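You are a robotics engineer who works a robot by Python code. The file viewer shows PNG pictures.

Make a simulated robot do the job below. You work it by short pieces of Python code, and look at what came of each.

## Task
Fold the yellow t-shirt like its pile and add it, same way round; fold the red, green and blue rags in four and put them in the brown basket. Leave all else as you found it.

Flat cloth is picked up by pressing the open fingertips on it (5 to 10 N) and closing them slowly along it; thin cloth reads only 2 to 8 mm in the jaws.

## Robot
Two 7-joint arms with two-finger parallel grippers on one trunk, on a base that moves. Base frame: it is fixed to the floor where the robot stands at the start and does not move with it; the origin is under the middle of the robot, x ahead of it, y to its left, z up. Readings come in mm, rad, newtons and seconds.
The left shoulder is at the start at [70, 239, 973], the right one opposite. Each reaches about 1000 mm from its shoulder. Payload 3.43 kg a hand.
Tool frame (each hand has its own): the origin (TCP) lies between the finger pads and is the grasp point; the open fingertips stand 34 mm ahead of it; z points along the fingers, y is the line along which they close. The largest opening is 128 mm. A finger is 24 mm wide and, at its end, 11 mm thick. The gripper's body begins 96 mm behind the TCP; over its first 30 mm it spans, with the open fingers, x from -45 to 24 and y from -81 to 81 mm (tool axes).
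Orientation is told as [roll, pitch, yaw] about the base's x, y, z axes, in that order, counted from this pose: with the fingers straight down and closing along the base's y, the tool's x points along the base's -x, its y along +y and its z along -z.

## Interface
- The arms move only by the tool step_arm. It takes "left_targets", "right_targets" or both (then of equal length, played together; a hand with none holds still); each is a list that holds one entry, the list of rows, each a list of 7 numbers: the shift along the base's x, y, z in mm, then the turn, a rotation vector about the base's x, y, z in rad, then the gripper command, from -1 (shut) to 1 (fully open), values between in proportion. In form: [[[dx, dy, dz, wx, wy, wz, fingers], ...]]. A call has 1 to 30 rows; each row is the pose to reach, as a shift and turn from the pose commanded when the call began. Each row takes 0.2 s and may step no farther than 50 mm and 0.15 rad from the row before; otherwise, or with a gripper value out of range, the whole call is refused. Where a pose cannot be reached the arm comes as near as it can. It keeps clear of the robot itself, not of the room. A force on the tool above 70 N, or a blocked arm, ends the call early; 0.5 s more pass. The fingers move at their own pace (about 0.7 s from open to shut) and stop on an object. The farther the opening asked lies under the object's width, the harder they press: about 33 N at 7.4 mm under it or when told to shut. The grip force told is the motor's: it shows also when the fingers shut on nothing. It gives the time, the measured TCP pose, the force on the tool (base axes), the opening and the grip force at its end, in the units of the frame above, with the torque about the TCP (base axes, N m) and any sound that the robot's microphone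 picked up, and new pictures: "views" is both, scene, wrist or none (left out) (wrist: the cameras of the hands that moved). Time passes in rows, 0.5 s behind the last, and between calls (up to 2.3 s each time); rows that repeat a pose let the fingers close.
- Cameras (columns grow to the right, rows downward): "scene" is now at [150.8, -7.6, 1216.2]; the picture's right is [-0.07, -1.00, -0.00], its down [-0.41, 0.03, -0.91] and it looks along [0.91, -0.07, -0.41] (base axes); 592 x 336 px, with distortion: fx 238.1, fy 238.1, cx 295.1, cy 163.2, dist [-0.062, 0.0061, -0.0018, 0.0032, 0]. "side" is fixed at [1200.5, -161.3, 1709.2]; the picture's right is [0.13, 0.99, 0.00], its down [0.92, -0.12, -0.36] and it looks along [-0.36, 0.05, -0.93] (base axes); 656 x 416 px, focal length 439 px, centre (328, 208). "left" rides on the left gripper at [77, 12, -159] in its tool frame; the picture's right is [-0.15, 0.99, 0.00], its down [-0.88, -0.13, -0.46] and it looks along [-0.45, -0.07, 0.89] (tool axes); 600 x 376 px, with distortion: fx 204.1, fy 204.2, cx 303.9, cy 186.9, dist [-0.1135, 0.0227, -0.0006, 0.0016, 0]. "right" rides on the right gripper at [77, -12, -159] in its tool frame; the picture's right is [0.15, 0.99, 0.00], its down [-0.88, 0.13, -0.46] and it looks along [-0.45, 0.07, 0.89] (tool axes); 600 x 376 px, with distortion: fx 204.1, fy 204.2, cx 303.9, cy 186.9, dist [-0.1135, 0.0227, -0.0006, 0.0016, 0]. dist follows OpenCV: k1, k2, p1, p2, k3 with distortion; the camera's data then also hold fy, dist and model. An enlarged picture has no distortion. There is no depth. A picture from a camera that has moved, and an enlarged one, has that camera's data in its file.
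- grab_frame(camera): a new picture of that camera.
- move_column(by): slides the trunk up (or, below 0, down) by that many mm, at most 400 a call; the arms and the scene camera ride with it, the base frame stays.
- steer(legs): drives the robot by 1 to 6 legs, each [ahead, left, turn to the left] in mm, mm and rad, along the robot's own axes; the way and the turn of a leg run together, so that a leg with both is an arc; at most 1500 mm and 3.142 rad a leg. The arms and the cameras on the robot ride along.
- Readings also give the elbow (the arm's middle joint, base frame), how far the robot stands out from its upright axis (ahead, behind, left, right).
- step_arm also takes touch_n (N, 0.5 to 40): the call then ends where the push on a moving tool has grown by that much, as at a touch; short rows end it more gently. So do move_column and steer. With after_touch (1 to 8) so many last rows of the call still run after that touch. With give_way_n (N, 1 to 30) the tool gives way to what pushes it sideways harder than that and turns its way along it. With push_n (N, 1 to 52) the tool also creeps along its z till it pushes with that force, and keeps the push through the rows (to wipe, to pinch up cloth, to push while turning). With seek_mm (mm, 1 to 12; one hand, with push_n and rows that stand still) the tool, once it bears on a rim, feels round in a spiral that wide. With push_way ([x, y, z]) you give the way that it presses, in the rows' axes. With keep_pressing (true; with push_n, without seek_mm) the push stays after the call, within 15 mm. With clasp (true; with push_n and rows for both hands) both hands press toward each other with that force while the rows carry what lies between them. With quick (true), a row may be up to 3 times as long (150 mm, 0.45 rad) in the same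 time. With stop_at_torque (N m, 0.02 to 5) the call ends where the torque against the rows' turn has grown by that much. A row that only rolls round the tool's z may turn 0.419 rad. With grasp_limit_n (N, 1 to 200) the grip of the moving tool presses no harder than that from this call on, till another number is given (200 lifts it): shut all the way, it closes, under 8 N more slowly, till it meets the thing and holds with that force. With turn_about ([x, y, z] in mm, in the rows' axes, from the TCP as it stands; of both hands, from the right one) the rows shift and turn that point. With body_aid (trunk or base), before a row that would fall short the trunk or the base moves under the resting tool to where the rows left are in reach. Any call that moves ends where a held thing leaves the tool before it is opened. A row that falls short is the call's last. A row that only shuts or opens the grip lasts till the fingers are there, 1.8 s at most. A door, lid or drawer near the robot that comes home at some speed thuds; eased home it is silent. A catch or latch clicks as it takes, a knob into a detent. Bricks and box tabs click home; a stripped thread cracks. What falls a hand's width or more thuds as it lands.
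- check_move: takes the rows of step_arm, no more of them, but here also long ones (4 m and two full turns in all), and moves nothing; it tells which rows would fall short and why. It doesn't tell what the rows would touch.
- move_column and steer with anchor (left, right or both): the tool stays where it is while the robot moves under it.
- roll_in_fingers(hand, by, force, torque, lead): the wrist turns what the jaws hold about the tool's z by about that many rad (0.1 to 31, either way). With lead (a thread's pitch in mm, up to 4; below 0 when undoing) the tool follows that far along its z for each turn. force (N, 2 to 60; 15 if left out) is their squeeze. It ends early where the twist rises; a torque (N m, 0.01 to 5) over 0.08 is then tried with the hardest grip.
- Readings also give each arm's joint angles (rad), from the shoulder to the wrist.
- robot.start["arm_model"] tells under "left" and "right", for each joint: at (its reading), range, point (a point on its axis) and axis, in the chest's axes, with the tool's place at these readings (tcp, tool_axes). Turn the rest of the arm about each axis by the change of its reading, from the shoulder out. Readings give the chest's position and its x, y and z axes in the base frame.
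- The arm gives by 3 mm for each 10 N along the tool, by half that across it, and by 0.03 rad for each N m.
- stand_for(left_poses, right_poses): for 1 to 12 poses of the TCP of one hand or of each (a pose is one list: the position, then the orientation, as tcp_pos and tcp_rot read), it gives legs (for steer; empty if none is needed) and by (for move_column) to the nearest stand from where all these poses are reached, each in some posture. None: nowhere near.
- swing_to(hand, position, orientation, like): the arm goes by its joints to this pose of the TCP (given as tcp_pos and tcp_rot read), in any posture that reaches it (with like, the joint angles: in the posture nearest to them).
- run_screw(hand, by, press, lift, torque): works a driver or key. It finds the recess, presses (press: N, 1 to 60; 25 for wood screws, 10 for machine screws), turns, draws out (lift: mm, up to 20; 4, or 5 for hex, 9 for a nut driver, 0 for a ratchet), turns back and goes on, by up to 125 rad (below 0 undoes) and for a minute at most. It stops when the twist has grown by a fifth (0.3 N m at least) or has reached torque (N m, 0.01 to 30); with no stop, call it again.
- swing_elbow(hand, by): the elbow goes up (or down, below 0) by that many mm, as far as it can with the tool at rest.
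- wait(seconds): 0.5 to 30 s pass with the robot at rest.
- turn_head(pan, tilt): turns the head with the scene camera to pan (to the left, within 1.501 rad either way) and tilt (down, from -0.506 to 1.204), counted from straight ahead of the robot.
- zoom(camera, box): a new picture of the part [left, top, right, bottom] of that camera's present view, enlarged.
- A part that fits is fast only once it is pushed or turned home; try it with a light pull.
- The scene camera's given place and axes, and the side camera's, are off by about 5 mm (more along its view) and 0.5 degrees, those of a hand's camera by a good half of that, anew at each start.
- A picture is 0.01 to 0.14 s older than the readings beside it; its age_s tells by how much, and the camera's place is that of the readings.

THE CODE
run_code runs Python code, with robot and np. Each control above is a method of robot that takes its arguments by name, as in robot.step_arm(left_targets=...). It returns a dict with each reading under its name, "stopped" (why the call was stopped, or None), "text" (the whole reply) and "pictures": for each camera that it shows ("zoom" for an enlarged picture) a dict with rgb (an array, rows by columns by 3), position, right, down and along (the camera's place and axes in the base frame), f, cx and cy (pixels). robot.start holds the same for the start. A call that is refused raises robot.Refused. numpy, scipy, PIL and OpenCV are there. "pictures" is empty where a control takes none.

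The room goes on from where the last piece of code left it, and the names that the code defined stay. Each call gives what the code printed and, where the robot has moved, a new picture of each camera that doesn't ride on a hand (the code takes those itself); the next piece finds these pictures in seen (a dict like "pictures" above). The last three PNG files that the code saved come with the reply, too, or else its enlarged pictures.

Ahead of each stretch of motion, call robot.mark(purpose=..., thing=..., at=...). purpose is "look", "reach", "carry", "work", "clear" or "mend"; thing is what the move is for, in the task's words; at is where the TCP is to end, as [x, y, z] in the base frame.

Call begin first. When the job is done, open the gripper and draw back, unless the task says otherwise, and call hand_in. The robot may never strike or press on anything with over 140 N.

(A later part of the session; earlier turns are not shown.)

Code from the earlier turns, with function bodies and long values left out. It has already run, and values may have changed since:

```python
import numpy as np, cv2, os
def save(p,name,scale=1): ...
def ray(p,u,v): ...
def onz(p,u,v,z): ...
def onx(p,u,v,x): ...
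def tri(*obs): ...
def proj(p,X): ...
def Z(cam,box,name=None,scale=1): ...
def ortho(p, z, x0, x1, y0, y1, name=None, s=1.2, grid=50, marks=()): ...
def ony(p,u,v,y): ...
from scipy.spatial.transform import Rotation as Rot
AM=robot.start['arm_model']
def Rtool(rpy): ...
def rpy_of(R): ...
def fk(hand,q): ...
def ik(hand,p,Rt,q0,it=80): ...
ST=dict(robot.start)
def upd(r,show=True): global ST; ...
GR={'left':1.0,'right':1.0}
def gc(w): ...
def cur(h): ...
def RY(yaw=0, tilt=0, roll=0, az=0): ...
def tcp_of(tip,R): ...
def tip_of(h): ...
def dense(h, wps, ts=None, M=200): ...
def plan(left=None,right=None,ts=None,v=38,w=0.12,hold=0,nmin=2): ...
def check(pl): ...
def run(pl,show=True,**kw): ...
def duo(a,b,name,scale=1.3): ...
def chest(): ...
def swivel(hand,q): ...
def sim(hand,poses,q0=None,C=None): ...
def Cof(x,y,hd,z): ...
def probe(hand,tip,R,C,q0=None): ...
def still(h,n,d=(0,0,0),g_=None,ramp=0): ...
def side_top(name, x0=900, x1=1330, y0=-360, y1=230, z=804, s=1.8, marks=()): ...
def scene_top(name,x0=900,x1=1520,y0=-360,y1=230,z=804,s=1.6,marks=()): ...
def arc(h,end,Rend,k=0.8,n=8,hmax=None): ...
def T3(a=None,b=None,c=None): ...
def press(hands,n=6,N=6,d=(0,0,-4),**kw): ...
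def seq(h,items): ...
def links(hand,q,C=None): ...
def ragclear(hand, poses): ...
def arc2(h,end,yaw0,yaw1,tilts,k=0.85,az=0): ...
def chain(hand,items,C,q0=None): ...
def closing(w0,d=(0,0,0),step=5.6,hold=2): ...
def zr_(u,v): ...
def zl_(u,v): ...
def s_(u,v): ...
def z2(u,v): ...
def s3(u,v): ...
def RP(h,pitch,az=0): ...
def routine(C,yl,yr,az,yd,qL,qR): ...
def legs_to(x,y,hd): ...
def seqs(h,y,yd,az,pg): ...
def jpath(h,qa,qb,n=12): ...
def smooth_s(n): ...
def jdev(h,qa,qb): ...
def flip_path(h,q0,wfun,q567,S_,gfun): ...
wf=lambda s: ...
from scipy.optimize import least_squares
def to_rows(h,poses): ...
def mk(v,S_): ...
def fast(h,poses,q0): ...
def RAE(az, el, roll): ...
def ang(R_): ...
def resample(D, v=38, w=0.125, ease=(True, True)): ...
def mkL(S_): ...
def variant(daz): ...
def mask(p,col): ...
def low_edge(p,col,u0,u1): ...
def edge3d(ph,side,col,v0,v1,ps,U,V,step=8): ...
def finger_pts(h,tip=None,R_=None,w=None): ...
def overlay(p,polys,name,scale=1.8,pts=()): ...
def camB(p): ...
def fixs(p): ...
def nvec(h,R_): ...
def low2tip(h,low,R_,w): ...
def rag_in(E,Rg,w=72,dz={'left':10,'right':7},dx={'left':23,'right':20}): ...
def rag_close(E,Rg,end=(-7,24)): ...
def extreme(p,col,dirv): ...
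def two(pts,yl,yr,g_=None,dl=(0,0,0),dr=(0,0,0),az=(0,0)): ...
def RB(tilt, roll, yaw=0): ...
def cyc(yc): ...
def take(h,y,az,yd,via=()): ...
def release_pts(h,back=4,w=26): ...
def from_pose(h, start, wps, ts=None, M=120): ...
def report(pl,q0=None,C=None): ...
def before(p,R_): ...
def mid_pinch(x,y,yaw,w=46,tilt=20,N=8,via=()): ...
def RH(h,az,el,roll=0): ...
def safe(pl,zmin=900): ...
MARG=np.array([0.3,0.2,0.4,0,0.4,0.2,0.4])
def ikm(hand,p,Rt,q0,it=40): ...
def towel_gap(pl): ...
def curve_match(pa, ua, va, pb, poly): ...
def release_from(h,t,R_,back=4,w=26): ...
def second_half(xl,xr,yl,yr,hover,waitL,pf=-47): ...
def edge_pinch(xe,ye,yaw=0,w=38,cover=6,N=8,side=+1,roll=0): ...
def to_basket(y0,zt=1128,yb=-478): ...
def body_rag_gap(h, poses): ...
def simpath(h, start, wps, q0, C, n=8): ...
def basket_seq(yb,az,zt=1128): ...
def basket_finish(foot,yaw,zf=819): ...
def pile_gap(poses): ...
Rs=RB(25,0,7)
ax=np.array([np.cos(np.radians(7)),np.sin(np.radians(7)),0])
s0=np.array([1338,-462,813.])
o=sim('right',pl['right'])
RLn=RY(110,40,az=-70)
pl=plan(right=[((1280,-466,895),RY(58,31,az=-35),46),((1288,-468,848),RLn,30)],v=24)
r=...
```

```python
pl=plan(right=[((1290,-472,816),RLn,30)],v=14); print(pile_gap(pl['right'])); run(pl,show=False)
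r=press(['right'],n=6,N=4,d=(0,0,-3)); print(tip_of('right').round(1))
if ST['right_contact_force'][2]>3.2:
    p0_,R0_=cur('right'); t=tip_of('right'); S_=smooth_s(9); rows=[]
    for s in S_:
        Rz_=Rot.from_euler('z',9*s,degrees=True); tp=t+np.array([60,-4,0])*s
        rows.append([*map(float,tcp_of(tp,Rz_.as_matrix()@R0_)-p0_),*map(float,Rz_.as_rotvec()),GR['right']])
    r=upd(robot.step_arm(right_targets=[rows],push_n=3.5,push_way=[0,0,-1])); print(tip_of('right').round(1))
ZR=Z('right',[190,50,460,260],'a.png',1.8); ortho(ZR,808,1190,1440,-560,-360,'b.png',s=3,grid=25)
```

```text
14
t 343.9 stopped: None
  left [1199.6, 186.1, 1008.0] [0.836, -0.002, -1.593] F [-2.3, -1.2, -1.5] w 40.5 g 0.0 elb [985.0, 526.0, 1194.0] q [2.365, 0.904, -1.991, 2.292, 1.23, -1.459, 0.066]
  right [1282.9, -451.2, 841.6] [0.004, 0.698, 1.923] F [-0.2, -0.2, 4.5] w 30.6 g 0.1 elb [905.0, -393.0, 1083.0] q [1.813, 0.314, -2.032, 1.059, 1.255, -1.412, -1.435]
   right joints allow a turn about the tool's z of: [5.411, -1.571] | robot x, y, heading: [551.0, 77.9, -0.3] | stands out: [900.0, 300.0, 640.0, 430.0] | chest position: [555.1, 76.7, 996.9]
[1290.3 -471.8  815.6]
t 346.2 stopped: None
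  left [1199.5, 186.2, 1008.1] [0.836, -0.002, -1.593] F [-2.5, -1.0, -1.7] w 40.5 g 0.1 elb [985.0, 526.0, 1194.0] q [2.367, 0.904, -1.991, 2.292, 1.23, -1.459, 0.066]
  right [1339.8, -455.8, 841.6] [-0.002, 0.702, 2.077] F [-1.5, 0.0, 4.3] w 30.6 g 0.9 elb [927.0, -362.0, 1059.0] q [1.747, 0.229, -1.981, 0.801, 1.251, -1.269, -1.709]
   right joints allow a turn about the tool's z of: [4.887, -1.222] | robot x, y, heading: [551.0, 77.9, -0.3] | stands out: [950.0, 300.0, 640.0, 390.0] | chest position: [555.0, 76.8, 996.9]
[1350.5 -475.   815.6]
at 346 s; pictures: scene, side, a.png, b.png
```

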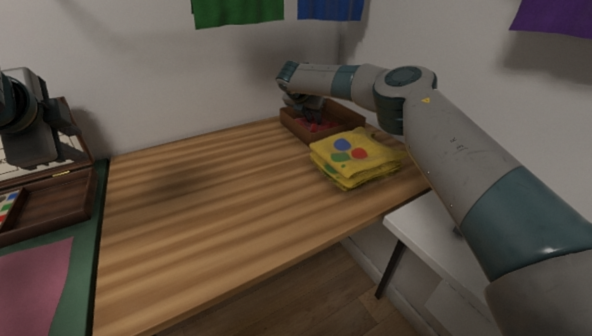

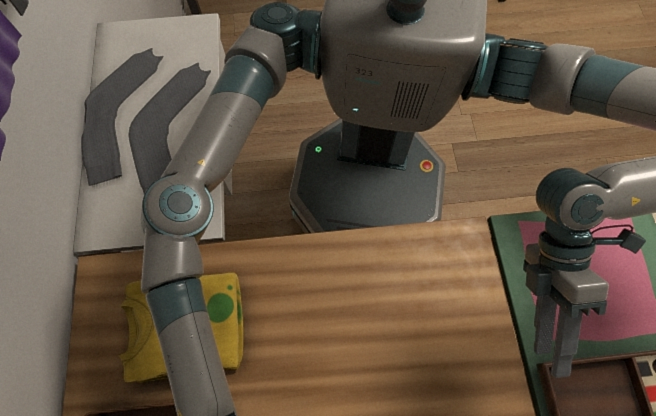

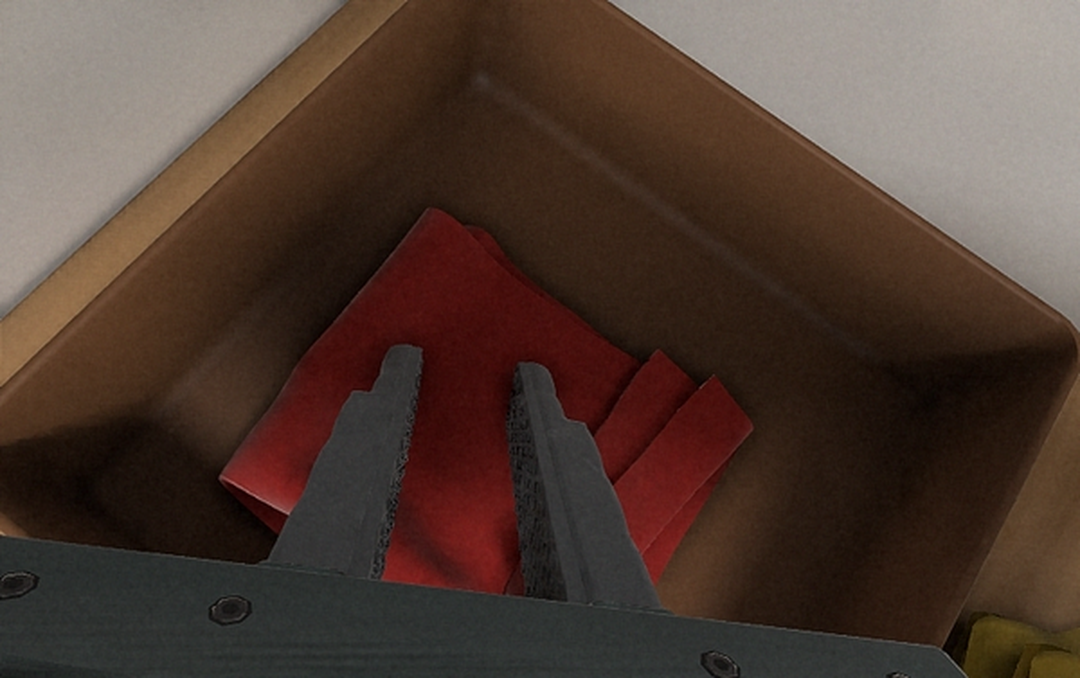

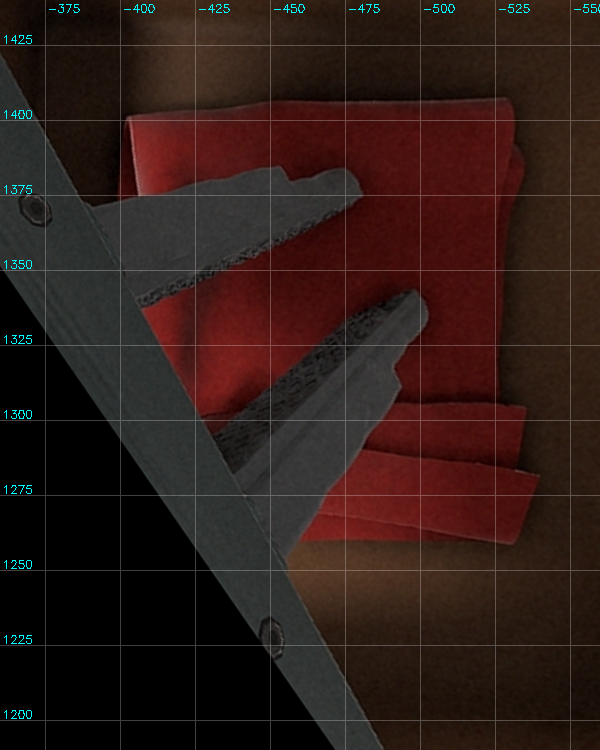

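```python
def Rpin(az,tilt,dl):
    R_=RY(az+180,tilt,az=az); ax_=np.array([np.cos(np.radians(az)),np.sin(np.radians(az)),0])
    for sg in (1,-1):
        Rn=Rot.from_rotvec(ax_*np.radians(dl*sg)).as_matrix()@R_; yv=Rn[:,1]*np.sign(Rn[0,1])
        if yv[2]<0: return Rn,yv     # yv points to the far finger
Rp,yv=Rpin(-74,35,6); print(yv.round(2),Rp[:,2].round(2))
t=tip_of('right')
pl=plan(right=[(t+[-2,3,14],cur('right')[1],24),((1336,-432,834),Rp,12)],ts=[0.3,1],v=14); report(pl); r=check(pl); print(towel_gap(pl),body_rag_gap('right',pl['right']),pile_gap(pl['right']))
if 'every row' in r['text'] and body_rag_gap('right',pl['right'])>10:
    r=run(pl); ZR=Z('right',[240,90,460,260],'a.png',1.8); ortho(ZR,812,1230,1420,-545,-380,'b.png',s=3.6,grid=25); ZS=fixs(Z('scene',[285,100,345,145],'c.png',1.8))
```

```text
[ 0.96  0.27 -0.1 ] [ 0.08 -0.57 -0.81]
right 7 err 10 elbow z 1019 1061 y -356 -209 end [ 974. -209. 1020.] [ 1.69 -0.06 -1.95  0.25  1.36 -1.5  -1.87]
7 rows; right hand would fall short: row 6, 7 (row 6: the arm is stretched; short by 8.0 mm and 0.035 rad; no clear posture reaches the last pose from here; it does with the base 100.0 mm ahead and 0.0 to the left; it does with the tool turned by [0.14, -0.401, 0.297] rad about the base axes; with body_aid the robot looks for a place from which the rows are in reach)
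173 40 60
at 346 s; pictures: scene, side
```

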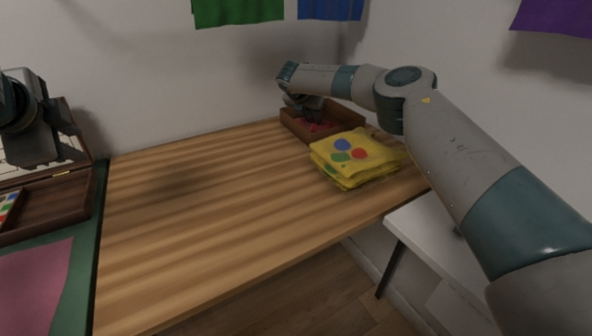

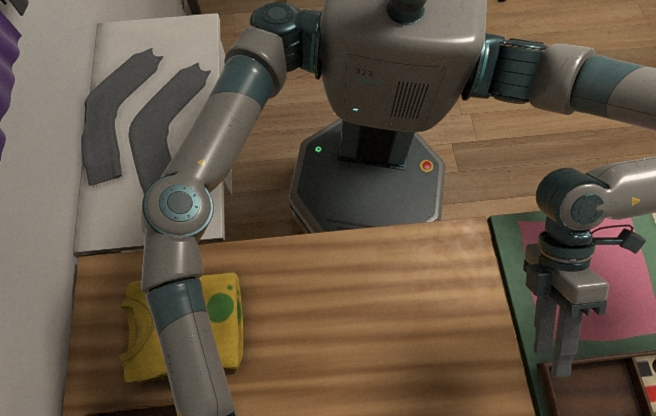

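```python
Rp,yv=Rpin(-61,37,5); print(yv.round(2),Rp[:,2].round(2))
pl=plan(right=[(t+[-2,3,14],cur('right')[1],24),((1333,-430,834),Rp,12)],ts=[0.3,1],v=14); report(pl); r=check(pl); print(towel_gap(pl),body_rag_gap('right',pl['right']),pile_gap(pl['right']))
if 'every row' in r['text'] and body_rag_gap('right',pl['right'])>10:
    r=run(pl); ZR=Z('right',[240,90,460,260],'a.png',1.8); ortho(ZR,812,1230,1420,-545,-380,'b.png',s=3.6,grid=25); ZS=fixs(Z('scene',[285,100,345,145],'c.png',1.8))
```

```text
[ 0.87  0.48 -0.09] [ 0.23 -0.56 -0.8 ]
right 7 err 0 elbow z 1056 1071 y -356 -333 end [ 938. -333. 1071.] [ 1.77  0.16 -1.97  0.78  1.32 -1.4  -1.76]
7 rows; every row is in reach
173 58 60
t 348.0 stopped: None
  left [1199.7, 186.2, 1008.0] [0.836, -0.002, -1.593] F [-1.6, -1.2, -1.3] w 40.5 g 0.1 elb [985.0, 526.0, 1194.0] q [2.367, 0.904, -1.991, 2.292, 1.23, -1.459, 0.066]
  right [1325.0, -411.6, 860.3] [0.106, 0.644, 2.14] F [0.1, 0.2, 1.5] w 11.9 g 0.0 elb [934.0, -342.0, 1074.0] q [1.778, 0.18, -1.953, 0.819, 1.299, -1.417, -1.738]
   right joints allow a turn about the tool's z of: [4.887, -1.222] | robot x, y, heading: [551.0, 77.9, -0.3] | stands out: [920.0, 300.0, 640.0, 370.0] | chest position: [555.4, 76.7, 996.9]
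at 348 s; pictures: scene, side, a.png, b.png, c.png
```

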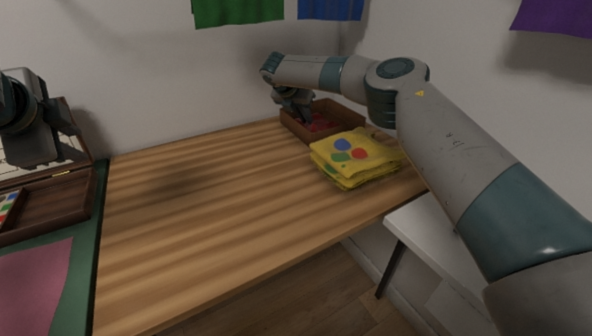

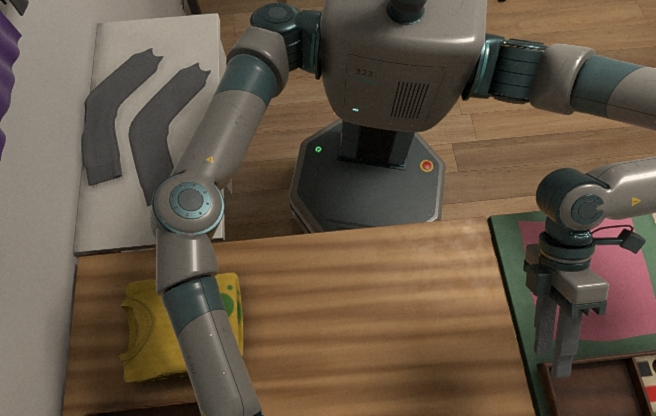

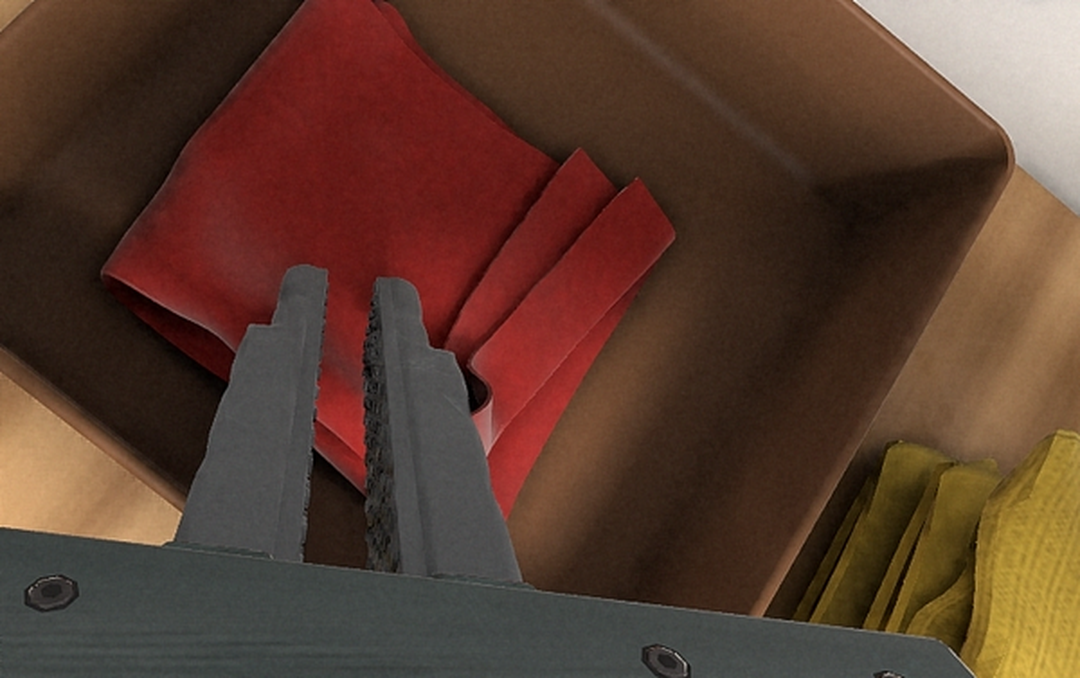

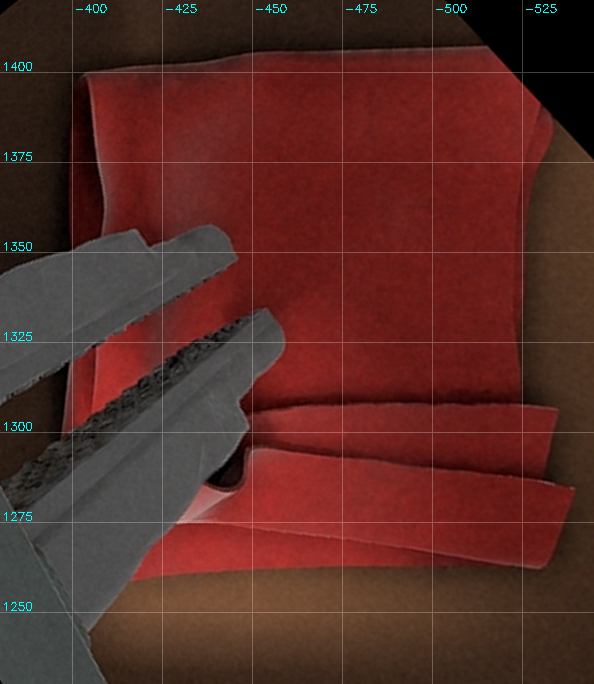

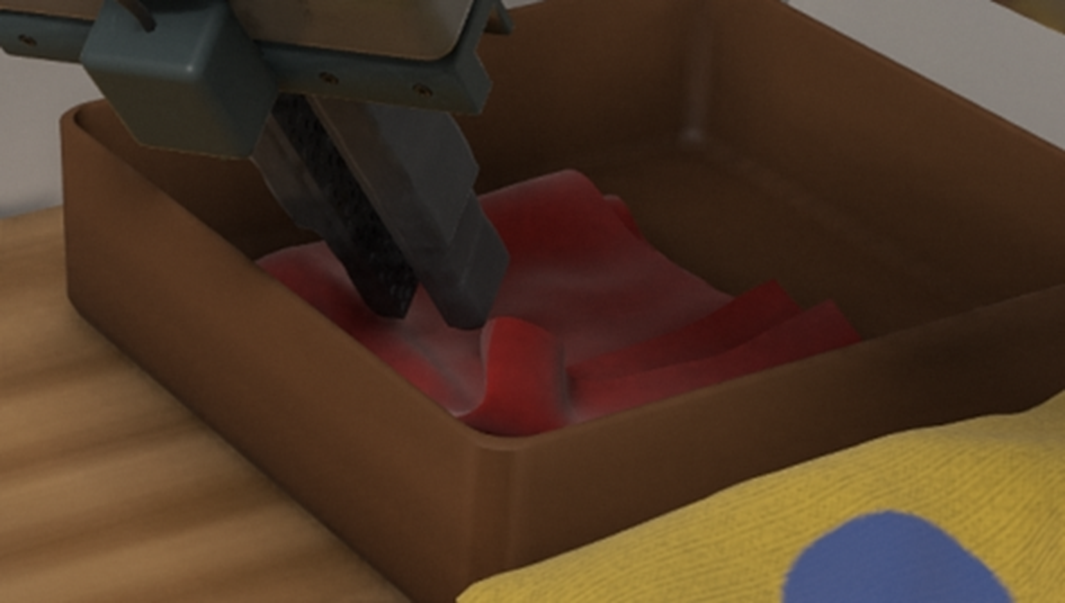

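```python
robot.mark(purpose='work',thing='red rag',at=[1296,-424,846])
run(plan(right=[((1334,-426,818),Rp,12)],v=12),show=False)
r=press(['right'],n=6,N=4,d=(0,0,-2)); print(tip_of('right').round(1))
if ST['right_contact_force'][2]>3:
    ws=list(range(12,85,6)); rows=[]
    for i,w_ in enumerate(ws):
        wa=ws[min(i+1,len(ws)-1)]; rows.append([*map(float,-yv*(wa-12)/2),0,0,0,gc(w_)])
    r=upd(robot.step_arm(right_targets=[rows],push_n=4,push_way=[0,0,-1])); GR['right']=gc(ws[-1]); print(tip_of('right').round(1))
ZR=Z('right',[230,70,470,260],'a.png',1.8); ortho(ZR,812,1210,1420,-545,-380,'b.png',s=3.6,grid=25); ZS=fixs(Z('scene',[285,100,345,145],'c.png',1.8))
```

```text
t 350.9 stopped: None
  left [1199.6, 186.3, 1008.0] [0.836, -0.002, -1.593] F [-1.8, -1.2, -1.6] w 40.5 g 0.0 elb [985.0, 526.0, 1194.0] q [2.367, 0.904, -1.991, 2.292, 1.23, -1.459, 0.066]
  right [1326.5, -406.9, 843.2] [0.112, 0.637, 2.143] F [-0.8, -0.7, 3.5] w 11.6 g 0.0 elb [938.0, -338.0, 1063.0] q [1.752, 0.169, -1.948, 0.805, 1.29, -1.41, -1.733]
   right joints allow a turn about the tool's z of: [4.887, -1.222] | robot x, y, heading: [551.0, 77.9, -0.3] | stands out: [920.0, 300.0, 640.0, 370.0] | chest position: [555.3, 76.8, 996.9]
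[1334.2 -425.9  816. ]
t 354.2 stopped: None
  left [1199.6, 186.3, 1008.0] [0.836, -0.002, -1.593] F [-1.8, -1.2, -1.5] w 40.5 g 0.1 elb [985.0, 526.0, 1194.0] q [2.367, 0.904, -1.991, 2.292, 1.23, -1.459, 0.066]
  right [1295.1, -424.6, 845.8] [0.107, 0.637, 2.14] F [1.0, 0.8, 4.4] w 84.3 g 0.0 elb [913.0, -383.0, 1076.0] q [1.789, 0.286, -1.948, 1.016, 1.264, -1.433, -1.646]
   right joints allow a turn about the tool's z of: [5.585, -1.222] | robot x, y, heading: [551.0, 77.9, -0.3] | stands out: [920.0, 300.0, 640.0, 420.0] | chest position: [555.1, 76.8, 996.9]
[1302.9 -443.5  818.6]
at 354 s; pictures: scene, side, a.png, b.png, c.png
```

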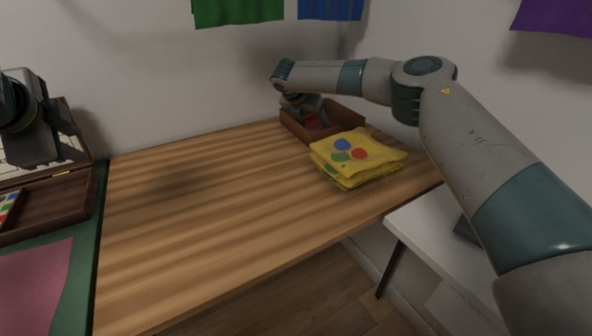

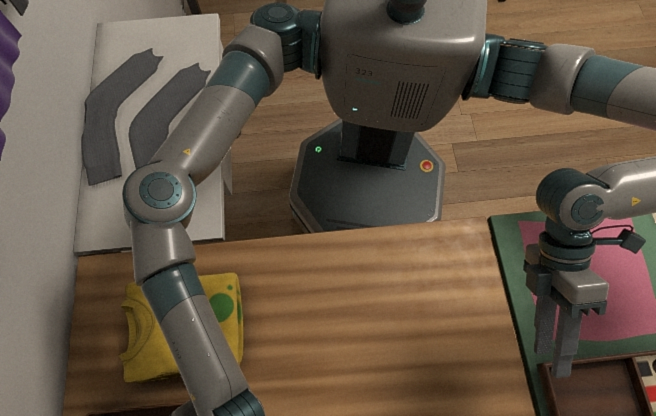

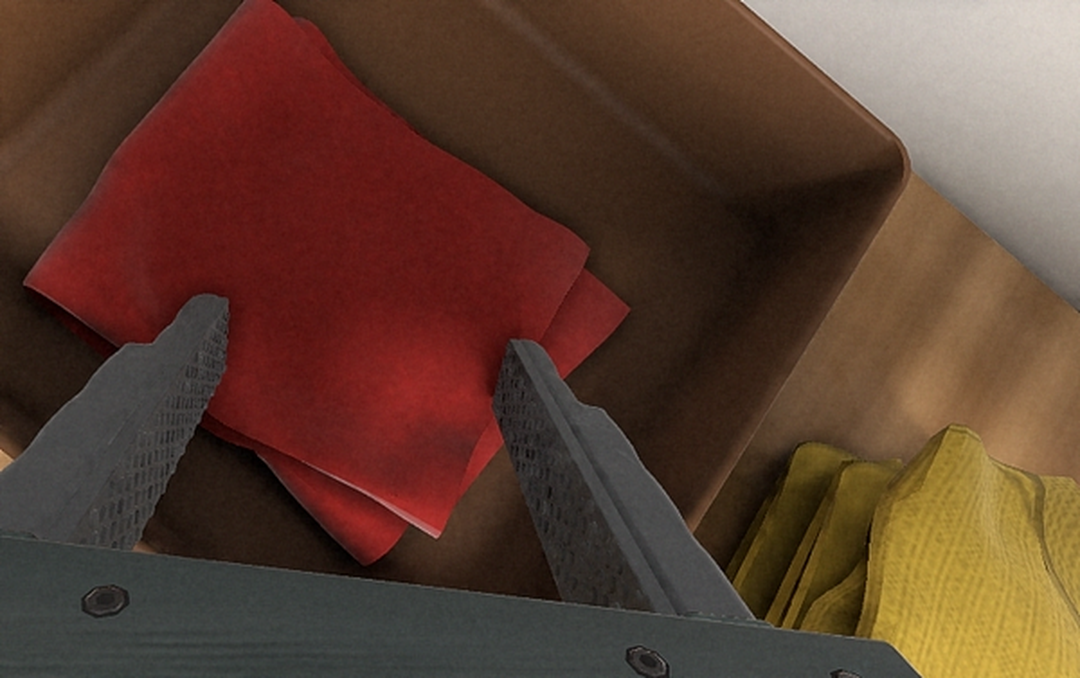

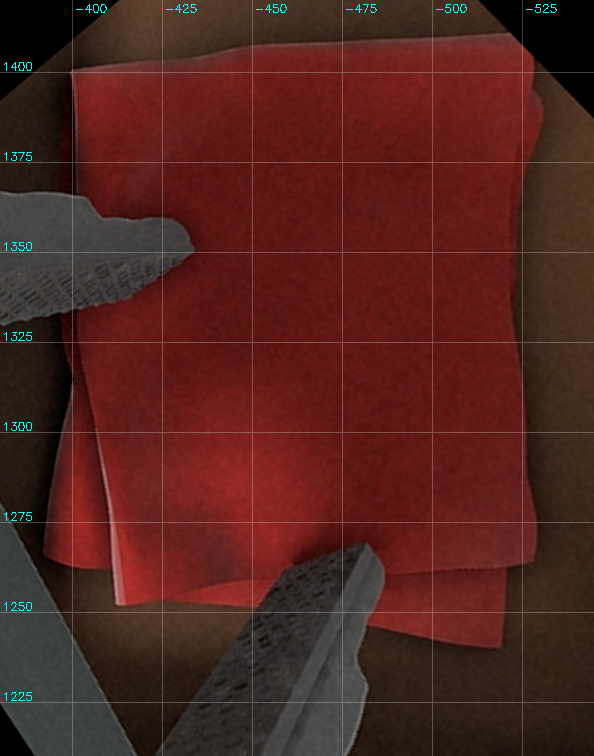

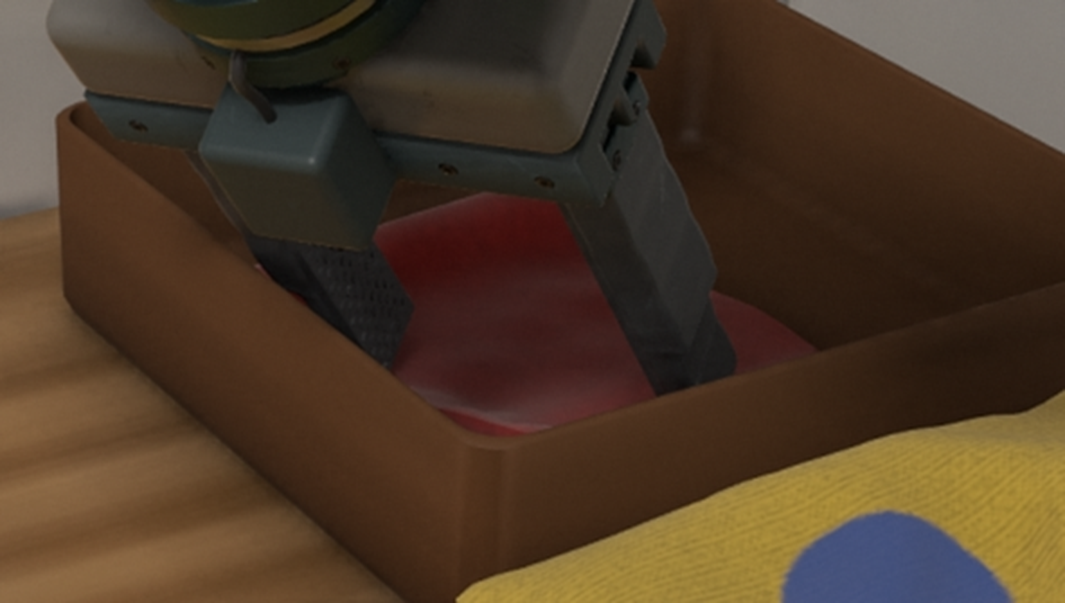

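```python
t=tip_of('right'); Rn=cur('right')[1]
Rw=[(t+[0,2,22],Rn,76),((1305,-420,915),RY(105,45,az=-35),70),((1318,-370,1010),RP('right',-10),72),((1280,-328,1125),RP('right',35),76)]
Lw=[((1232,175,992),RP('left',-40),44),((1275,110,1005),RP('left',-28),55),((1315,-20,1050),RP('left',2),68),((1272,-128,1122),RP('left',35),76)]
pl=plan(left=Lw,right=Rw,ts=[0.08,0.33,0.68,1],v=30); report(pl); r=check(pl); print(towel_gap(pl),pile_gap(pl['right']))
def finger_rag_gap(h,poses,x0=1325,z0=1148):
    g_=1e3
    for p,R_,gg in poses:
        w_=(gg+1)*64
        for X in [p+R_@[0,sg*(w_/2+11),34] for sg in(1,-1)]: g_=min(g_,np.hypot(max(0,x0-X[0]),max(0,z0-X[2])))
    return round(g_)
print([finger_rag_gap(h,pl[h]) for h in pl],[body_rag_gap(h,pl[h]) for h in pl])
for h in pl: print(h,[int(a[3][2]) for a in sim(h,pl[h])])
```

```text
left 23 err 2 elbow z 1168 1212 y 101 519 end [1012.  102. 1212.] [ 2.17 -0.14 -2.46  1.73  0.3  -1.99  0.8 ]
right 23 err 0 elbow z 845 1112 y -541 -376 end [ 790. -491.  845.] [ 1.08  0.63 -0.9   1.78 -0.83 -0.59  0.17]
23 rows; every row is in reach
38 36
[41, 46] [128, 70]
left [1195, 1200, 1203, 1205, 1206, 1208, 1209, 1209, 1209, 1208, 1206, 1205, 1203, 1201, 1198, 1195, 1191, 1185, 1177, 1168, 1168, 1204, 1212]
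right [1078, 1088, 1097, 1104, 1109, 1112, 1111, 1107, 1100, 1091, 1081, 1069, 1055, 1039, 1020, 998, 973, 948, 922, 896, 871, 853, 845]
at 354 s; pictures: scene, side
```

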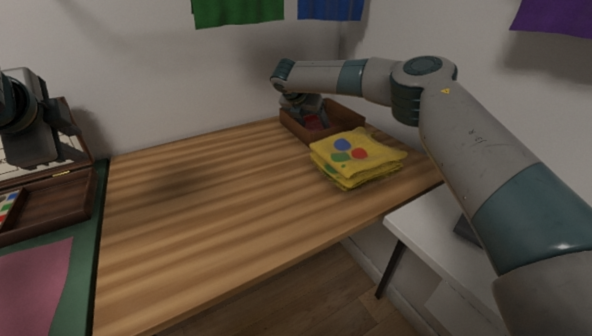

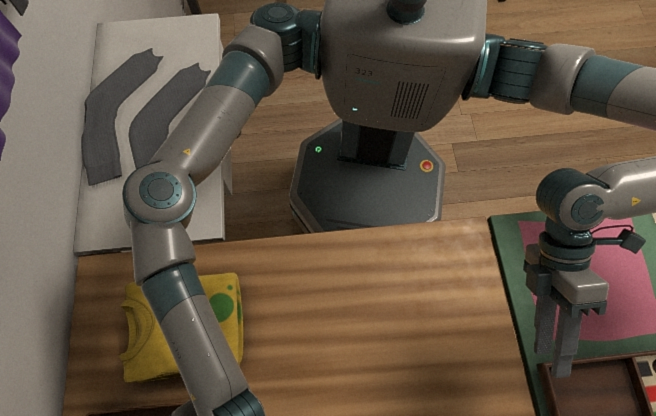

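```python
def bumped(base,v,s0=0.1):
    M=len(base); s=np.clip((np.linspace(0,1,M)-s0)/(1-s0),0,1); out=[]
    for (p,R_,g_),si in zip(base,s):
        b1,b2=np.sin(np.pi*si),np.sin(2*np.pi*si)
        Rn=Rot.from_rotvec(v[0:3]*b1+v[3:6]*b2).as_matrix()@R_; tip=p+34*R_[:,2]+200*v[6:9]*b1
        out.append((tip-34*Rn[:,2],Rn,g_))
    return out
def shape(h,base,zend,zmin=980,s0=0.1,n=22,wreg=1.5,extra=None):
    idx=np.linspace(0,len(base)-1,n).round().astype(int); q0=np.array(ST[h+'_joint angles']); c_,Rc_=chest(); rg=np.array(AM[h]['range'])
    def res(v):
        P_=bumped([base[i] for i in idx],v,s0)[1:]; q=q0.copy(); E_=[]; lim=[]; er=[]
        for p,R_,g_ in P_:
            q,ep,e2,el=ik(h,Rc_.T@(p-c_),Rc_.T@R_,q,it=5); E_.append(Rc_@el+c_); er.append(ep)
            lim.append(np.maximum(0,rg[:,0]+MARG+0.03-q).sum()+np.maximum(0,q-rg[:,1]+MARG+0.03).sum())
        E_=np.array(E_); r_=[[(E_[-1,2]-zend)/25],np.maximum(0,zmin-E_[:,2])/25,np.array(lim)/0.1,np.array(er)/5,v*wreg]
        if h=='right':
            g_=np.minimum(np.sqrt(np.maximum(0,E_[:,1]+566)**2+np.maximum(0,1175-E_[:,2])**2)-65,E_[:,1]+590); r_.append(np.maximum(0,35-g_)/15)
        if extra: r_.append(extra(P_))
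        return np.concatenate(r_)
    sol=least_squares(res,np.zeros(9),x_scale=0.1,max_nfev=14,jac=lambda v:np.array([(res(v+0.02*e)-res(v-0.02*e))/0.04 for e in np.eye(9)]).T)
    print(h,'cost',round(sol.cost,2),'bump',sol.x.round(2)); return bumped(base,sol.x,s0)
def dpath(h,wps,ts=None):
    P,R_,G=dense(h,wps,ts); return list(zip(P,R_,G))
def clear_extra(h):
    return lambda P_: np.array([max(0,25-pile_gap([a]))/10+max(0,25-finger_rag_gap(h,[a]))/10 for a in P_[::2]])
ts_=[0.08,0.33,0.68,1]
DR=shape('right',dpath('right',Rw,ts_),1020,s0=0.18,extra=clear_extra('right')); DL=shape('left',dpath('left',Lw,ts_),1080,extra=clear_extra('left'))
pl=resample({'left':DL,'right':DR},v=32); report(pl); r=check(pl); print(towel_gap(pl),pile_gap(pl['right']),[finger_rag_gap(h,pl[h]) for h in pl],[body_rag_gap(h,pl[h]) for h in pl])
for h in pl: print(h,[int(a[3][2]) for a in sim(h,pl[h])]); print([ (a[0]+34*a[1][:,2]).round().astype(int).tolist() for a in pl[h][::3]])
```

```text
right cost 0.19 bump [-0.    0.   -0.35  0.02  0.13  0.15 -0.01  0.09  0.  ]
left cost 2.06 bump [ 0.09  0.04 -0.34 -0.1   0.09  0.3   0.11  0.04  0.04]
left 24 err 0 elbow z 1016 1214 y 201 518 end [1110.  201. 1017.] [ 1.63  0.18 -1.73  1.73 -0.56 -1.88 -0.03]
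right 24 err 0 elbow z 1017 1121 y -525 -376 end [ 789. -526. 1017.] [ 1.64  0.75 -1.75  1.78 -0.85 -1.02  0.69]
24 rows; every row is in reach
48 37 [30, 51] [92, 61]
left [1196, 1201, 1206, 1211, 1214, 1213, 1210, 1205, 1198, 1190, 1180, 1170, 1159, 1148, 1136, 1123, 1109, 1098, 1089, 1081, 1074, 1064, 1041, 1016]
[[1228, 181, 989], [1266, 145, 1003], [1304, 96, 1018], [1324, 55, 1032], [1335, 16, 1046], [1334, -25, 1063], [1314, -74, 1088], [1284, -115, 1113]]
right [1078, 1089, 1099, 1108, 1116, 1120, 1121, 1119, 1117, 1112, 1105, 1096, 1086, 1074, 1060, 1050, 1040, 1032, 1027, 1023, 1021, 1019, 1017, 1017]
[[1303, -443, 830], [1303, -428, 883], [1305, -400, 933], [1310, -379, 962], [1314, -363, 989], [1315, -350, 1021], [1304, -338, 1067], [1287, -330, 1110]]
at 354 s; pictures: scene, side
```

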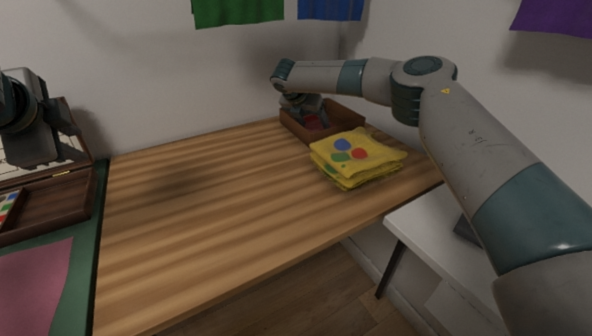

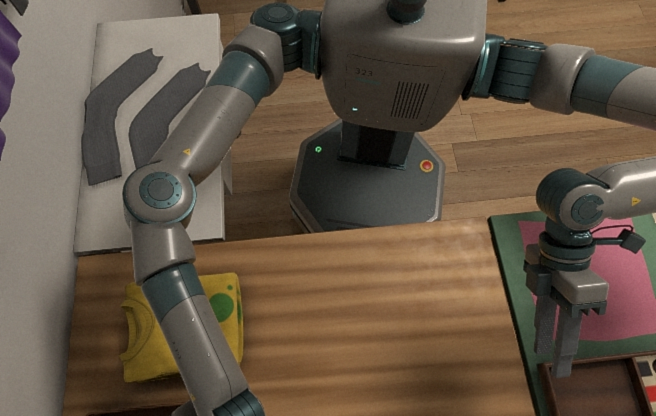

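```python
AZL=-14
Lw=[((1232,175,992),RP('left',-40,-2),44),((1275,110,1005),RP('left',-28,-8),55),((1312,-15,1050),RP('left',2,-16),68),((1272,-112,1122),RP('left',35,AZL),76)]
DL=shape('left',dpath('left',Lw,ts_),1090,extra=clear_extra('left'))
pl=resample({'left':DL,'right':DR},v=32); report(pl); r=check(pl); print(towel_gap(pl),pile_gap(pl['right']),[finger_rag_gap(h,pl[h]) for h in pl],[body_rag_gap(h,pl[h]) for h in pl])
if 'every row' in r['text'] and safe(pl,990) and towel_gap(pl)>20:
    robot.mark(purpose='reach',thing='green rag',at=[1305,-328,1168])
    r=run(pl)
    ZL=Z('left',[255,75,395,240],'a.png',1.6); ZR=Z('right',[215,70,365,240],'b.png',1.6); ZS=fixs(Z('scene',[180,0,310,60],'c.png',1.8))
```

```text
left cost 0.05 bump [ 0.02  0.   -0.18  0.    0.07  0.04  0.04  0.04  0.  ]
left 23 err 0 elbow z 1087 1193 y 265 523 end [1108.  266. 1091.] [ 1.83  0.32 -1.97  1.92 -0.43 -1.75  0.16]
right 23 err 0 elbow z 1017 1121 y -525 -376 end [ 789. -526. 1017.] [ 1.64  0.75 -1.75  1.78 -0.85 -1.02  0.69]
23 rows; every row is in reach
48 37 [42, 51] [104, 61]
t 359.3 stopped: None
  left [1244.5, -105.2, 1103.0] [2.169, 0.138, -1.77] F [-5.5, -0.1, -1.4] w 74.1 g 0.0 elb [1107.0, 265.0, 1092.0] q [1.833, 0.319, -1.962, 1.937, -0.435, -1.763, 0.155]
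  right [1251.7, -329.2, 1103.1] [-2.176, -0.002, 1.566] F [-5.4, -1.2, -0.3] w 75.1 g 0.0 elb [786.0, -528.0, 1015.0] q [1.644, 0.75, -1.744, 1.805, -0.834, -1.026, 0.658]
   left joints allow a turn about the tool's z of: [3.84, -4.189] | right joints allow a turn about the tool's z of: [5.411, -4.014] | robot x, y, heading: [551.0, 77.9, -0.3] | stands out: [850.0, 300.0, 420.0, 590.0] | chest position: [555.2, 75.1, 995.9]
at 359 s; pictures: scene, side, a.png, b.png, c.png
```

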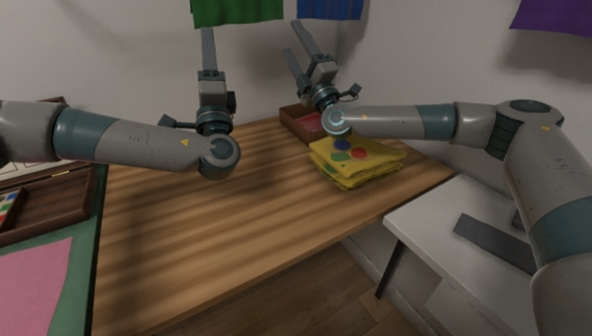

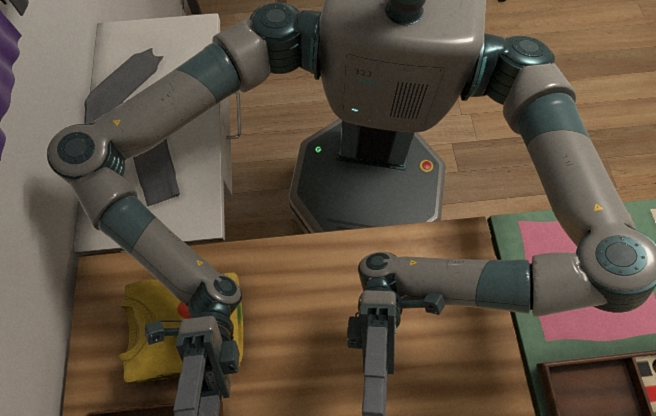

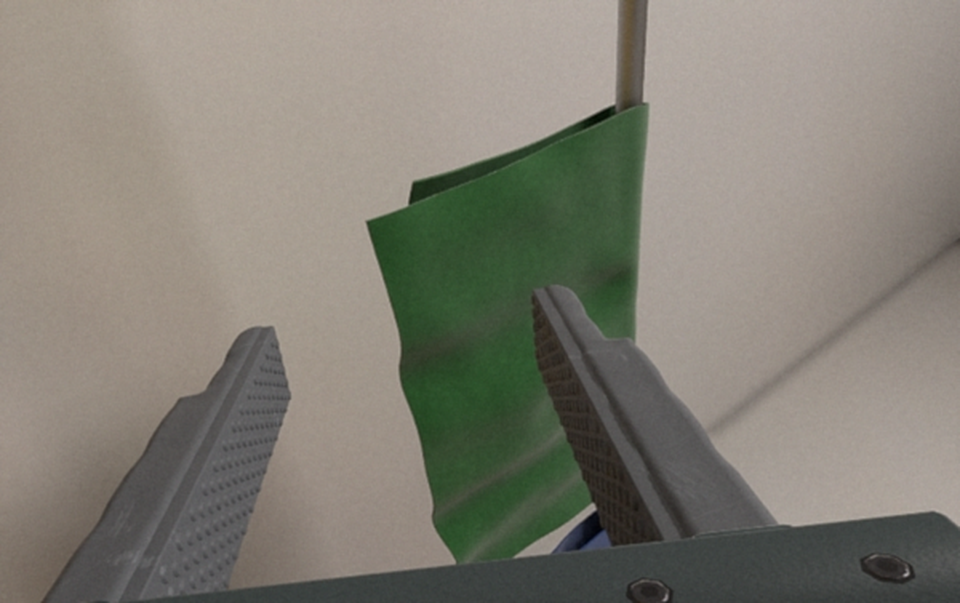

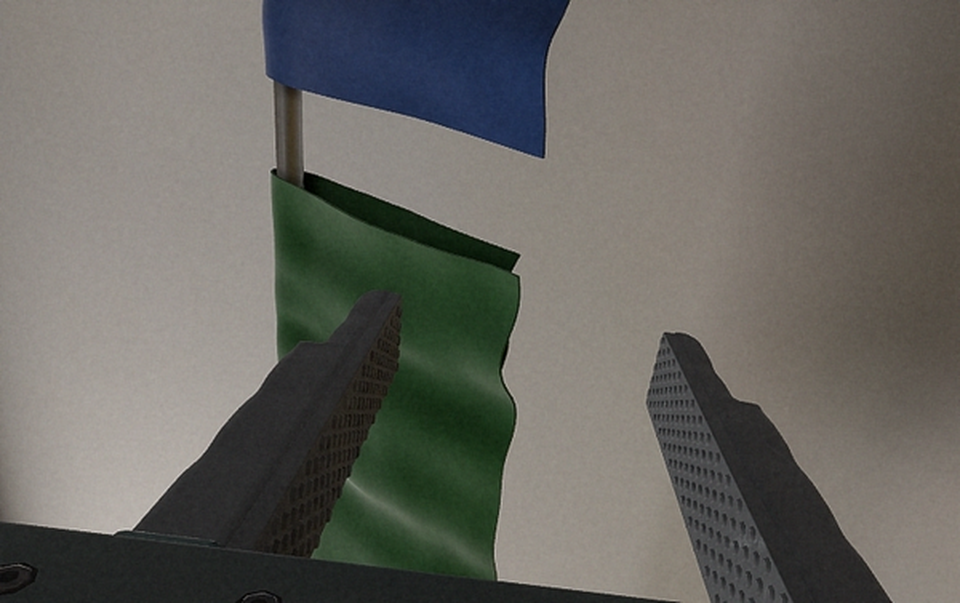

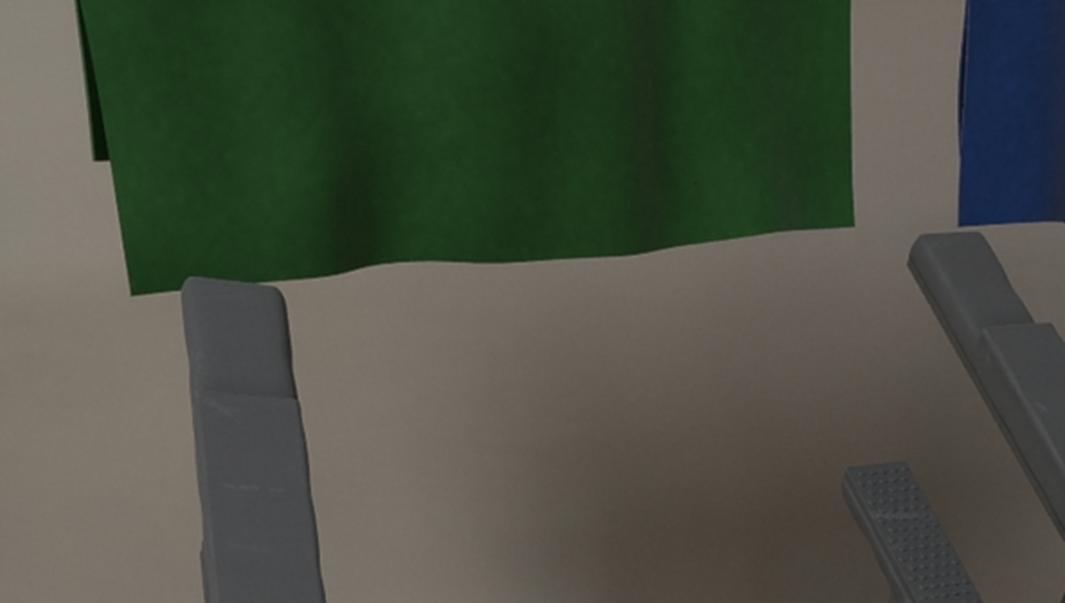

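```python
print('front L',tri((ZL,366/1.6,221/1.6),(ZS,131/1.8,296/1.8)))
print('front R',tri((ZR,520/1.6,277/1.6),(ZS,855/1.8,226/1.8)))
print('back L',tri((ZL,413/1.6,182/1.6),(ZS,94/1.8,161/1.8)))
print('blue L',tri((ZR,545/1.6,158/1.6),(ZS,959/1.8,226/1.8)))
for x_ in (1345,1355,1365,1375): print('back R at',onx(ZR,520/1.6,254/1.6,x_).round())
U,V=low_edge(ZS,'green',165,470); U=np.r_[131/1.8,U,855/1.8]; V=np.r_[296/1.8,V,226/1.8]
print(edge3d(ZL,'left','green',142,260,ZS,U,V,14).round().astype(int).tolist())
print(edge3d(ZR,'right','green',176,300,ZS,U,V,12).round().astype(int).tolist())
f=finger_pts('right'); print(proj(ZS,(f[0][0]+f[0][3])/2)*1.8,'seen (877,465)')
```

```text
front L (array([1328.9701707 , -104.30920311, 1151.86820459]), [0.1, 0.1])
front R (array([1323.81421118, -338.12687531, 1159.38258671]), [0.7, 0.7])
back L (array([1342.92105455, -105.23232377, 1183.58668334]), [0.3, 0.3])
blue L (array([1326.08383365, -380.34645503, 1157.59730219]), [0.6, 0.6])
back R at [1345. -340. 1174.]
back R at [1355. -337. 1181.]
back R at [1365. -334. 1188.]
back R at [1375. -331. 1194.]
[[1328, -107, 1152], [1328, -116, 1153], [1327, -125, 1153], [1326, -134, 1154], [1325, -144, 1154], [1324, -155, 1155], [1328, -168, 1156], [1332, -183, 1156], [1330, -195, 1156]]
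[[1326, -335, 1160], [1327, -328, 1160], [1325, -320, 1160], [1324, -313, 1160], [1321, -305, 1160], [1321, -297, 1159], [1328, -288, 1158], [1331, -278, 1157], [1330, -269, 1156], [1327, -261, 1156], [1327, -252, 1156]]
[869.07046516 464.43831259] seen (877,465)
at 359 s; pictures: none, as the robot has not moved
```

```python
E={'left':(1329,-126,1153),'right':(1326,-316,1160)}; Rg={'left':RP('left',35,AZL),'right':RP('right',35)}
W=rag_in(E,Rg,dz={'left':9,'right':6},dx={'left':22,'right':20})
pl=plan(**W,ts=[0.45,0.8,1],v=14); report(pl); r=check(pl); print(towel_gap(pl))
if 'every row' in r['text'] and safe(pl,990):
    r=run(pl)
    ZL=Z('left',[235,60,405,220],'a.png',1.6); ZR=Z('right',[205,60,375,220],'b.png',1.6); ZS=Z('scene',[180,0,310,70],'c.png',1.4)
    print(proj(ZL,(1329,-104.3,1151.9))*1.6,proj(ZR,(1323.8,-338.1,1159.4))*1.6,proj(ZR,(1349,-339,1177))*1.6)
```

```text
left 9 err 0 elbow z 1091 1121 y 260 265 end [1100.  261. 1121.] [ 1.9   0.3  -1.91  1.71 -0.35 -1.52  0.19]
right 9 err 0 elbow z 1015 1051 y -526 -499 end [ 820. -499. 1052.] [ 1.74  0.64 -1.71  1.63 -0.74 -0.91  0.67]
9 rows; every row is in reach
63
t 362.5 stopped: None
  left [1303.9, -122.6, 1172.7] [2.169, 0.136, -1.775] F [-5.2, -0.4, -1.2] w 71.1 g 0.0 elb [1099.0, 265.1, 1125.0] q [1.909, 0.312, -1.911, 1.731, -0.347, -1.529, 0.194]
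  right [1297.3, -315.7, 1176.4] [-2.185, 0.002, 1.574] F [-5.6, -0.4, -0.2] w 72.1 g 0.1 elb [818.0, -501.0, 1051.0] q [1.731, 0.649, -1.691, 1.642, -0.742, -0.906, 0.649]
   left joints allow a turn about the tool's z of: [3.84, -4.363] | right joints allow a turn about the tool's z of: [5.411, -4.189] | robot x, y, heading: [551.0, 77.9, -0.3] | stands out: [890.0, 300.0, 410.0, 550.0] | chest position: [555.4, 75.1, 996.4]
[273.76590775 400.18457686] [661.28366068 383.85742307] [645.82725333 344.73905718]
at 363 s; pictures: scene, side, a.png, b.png, c.png
```

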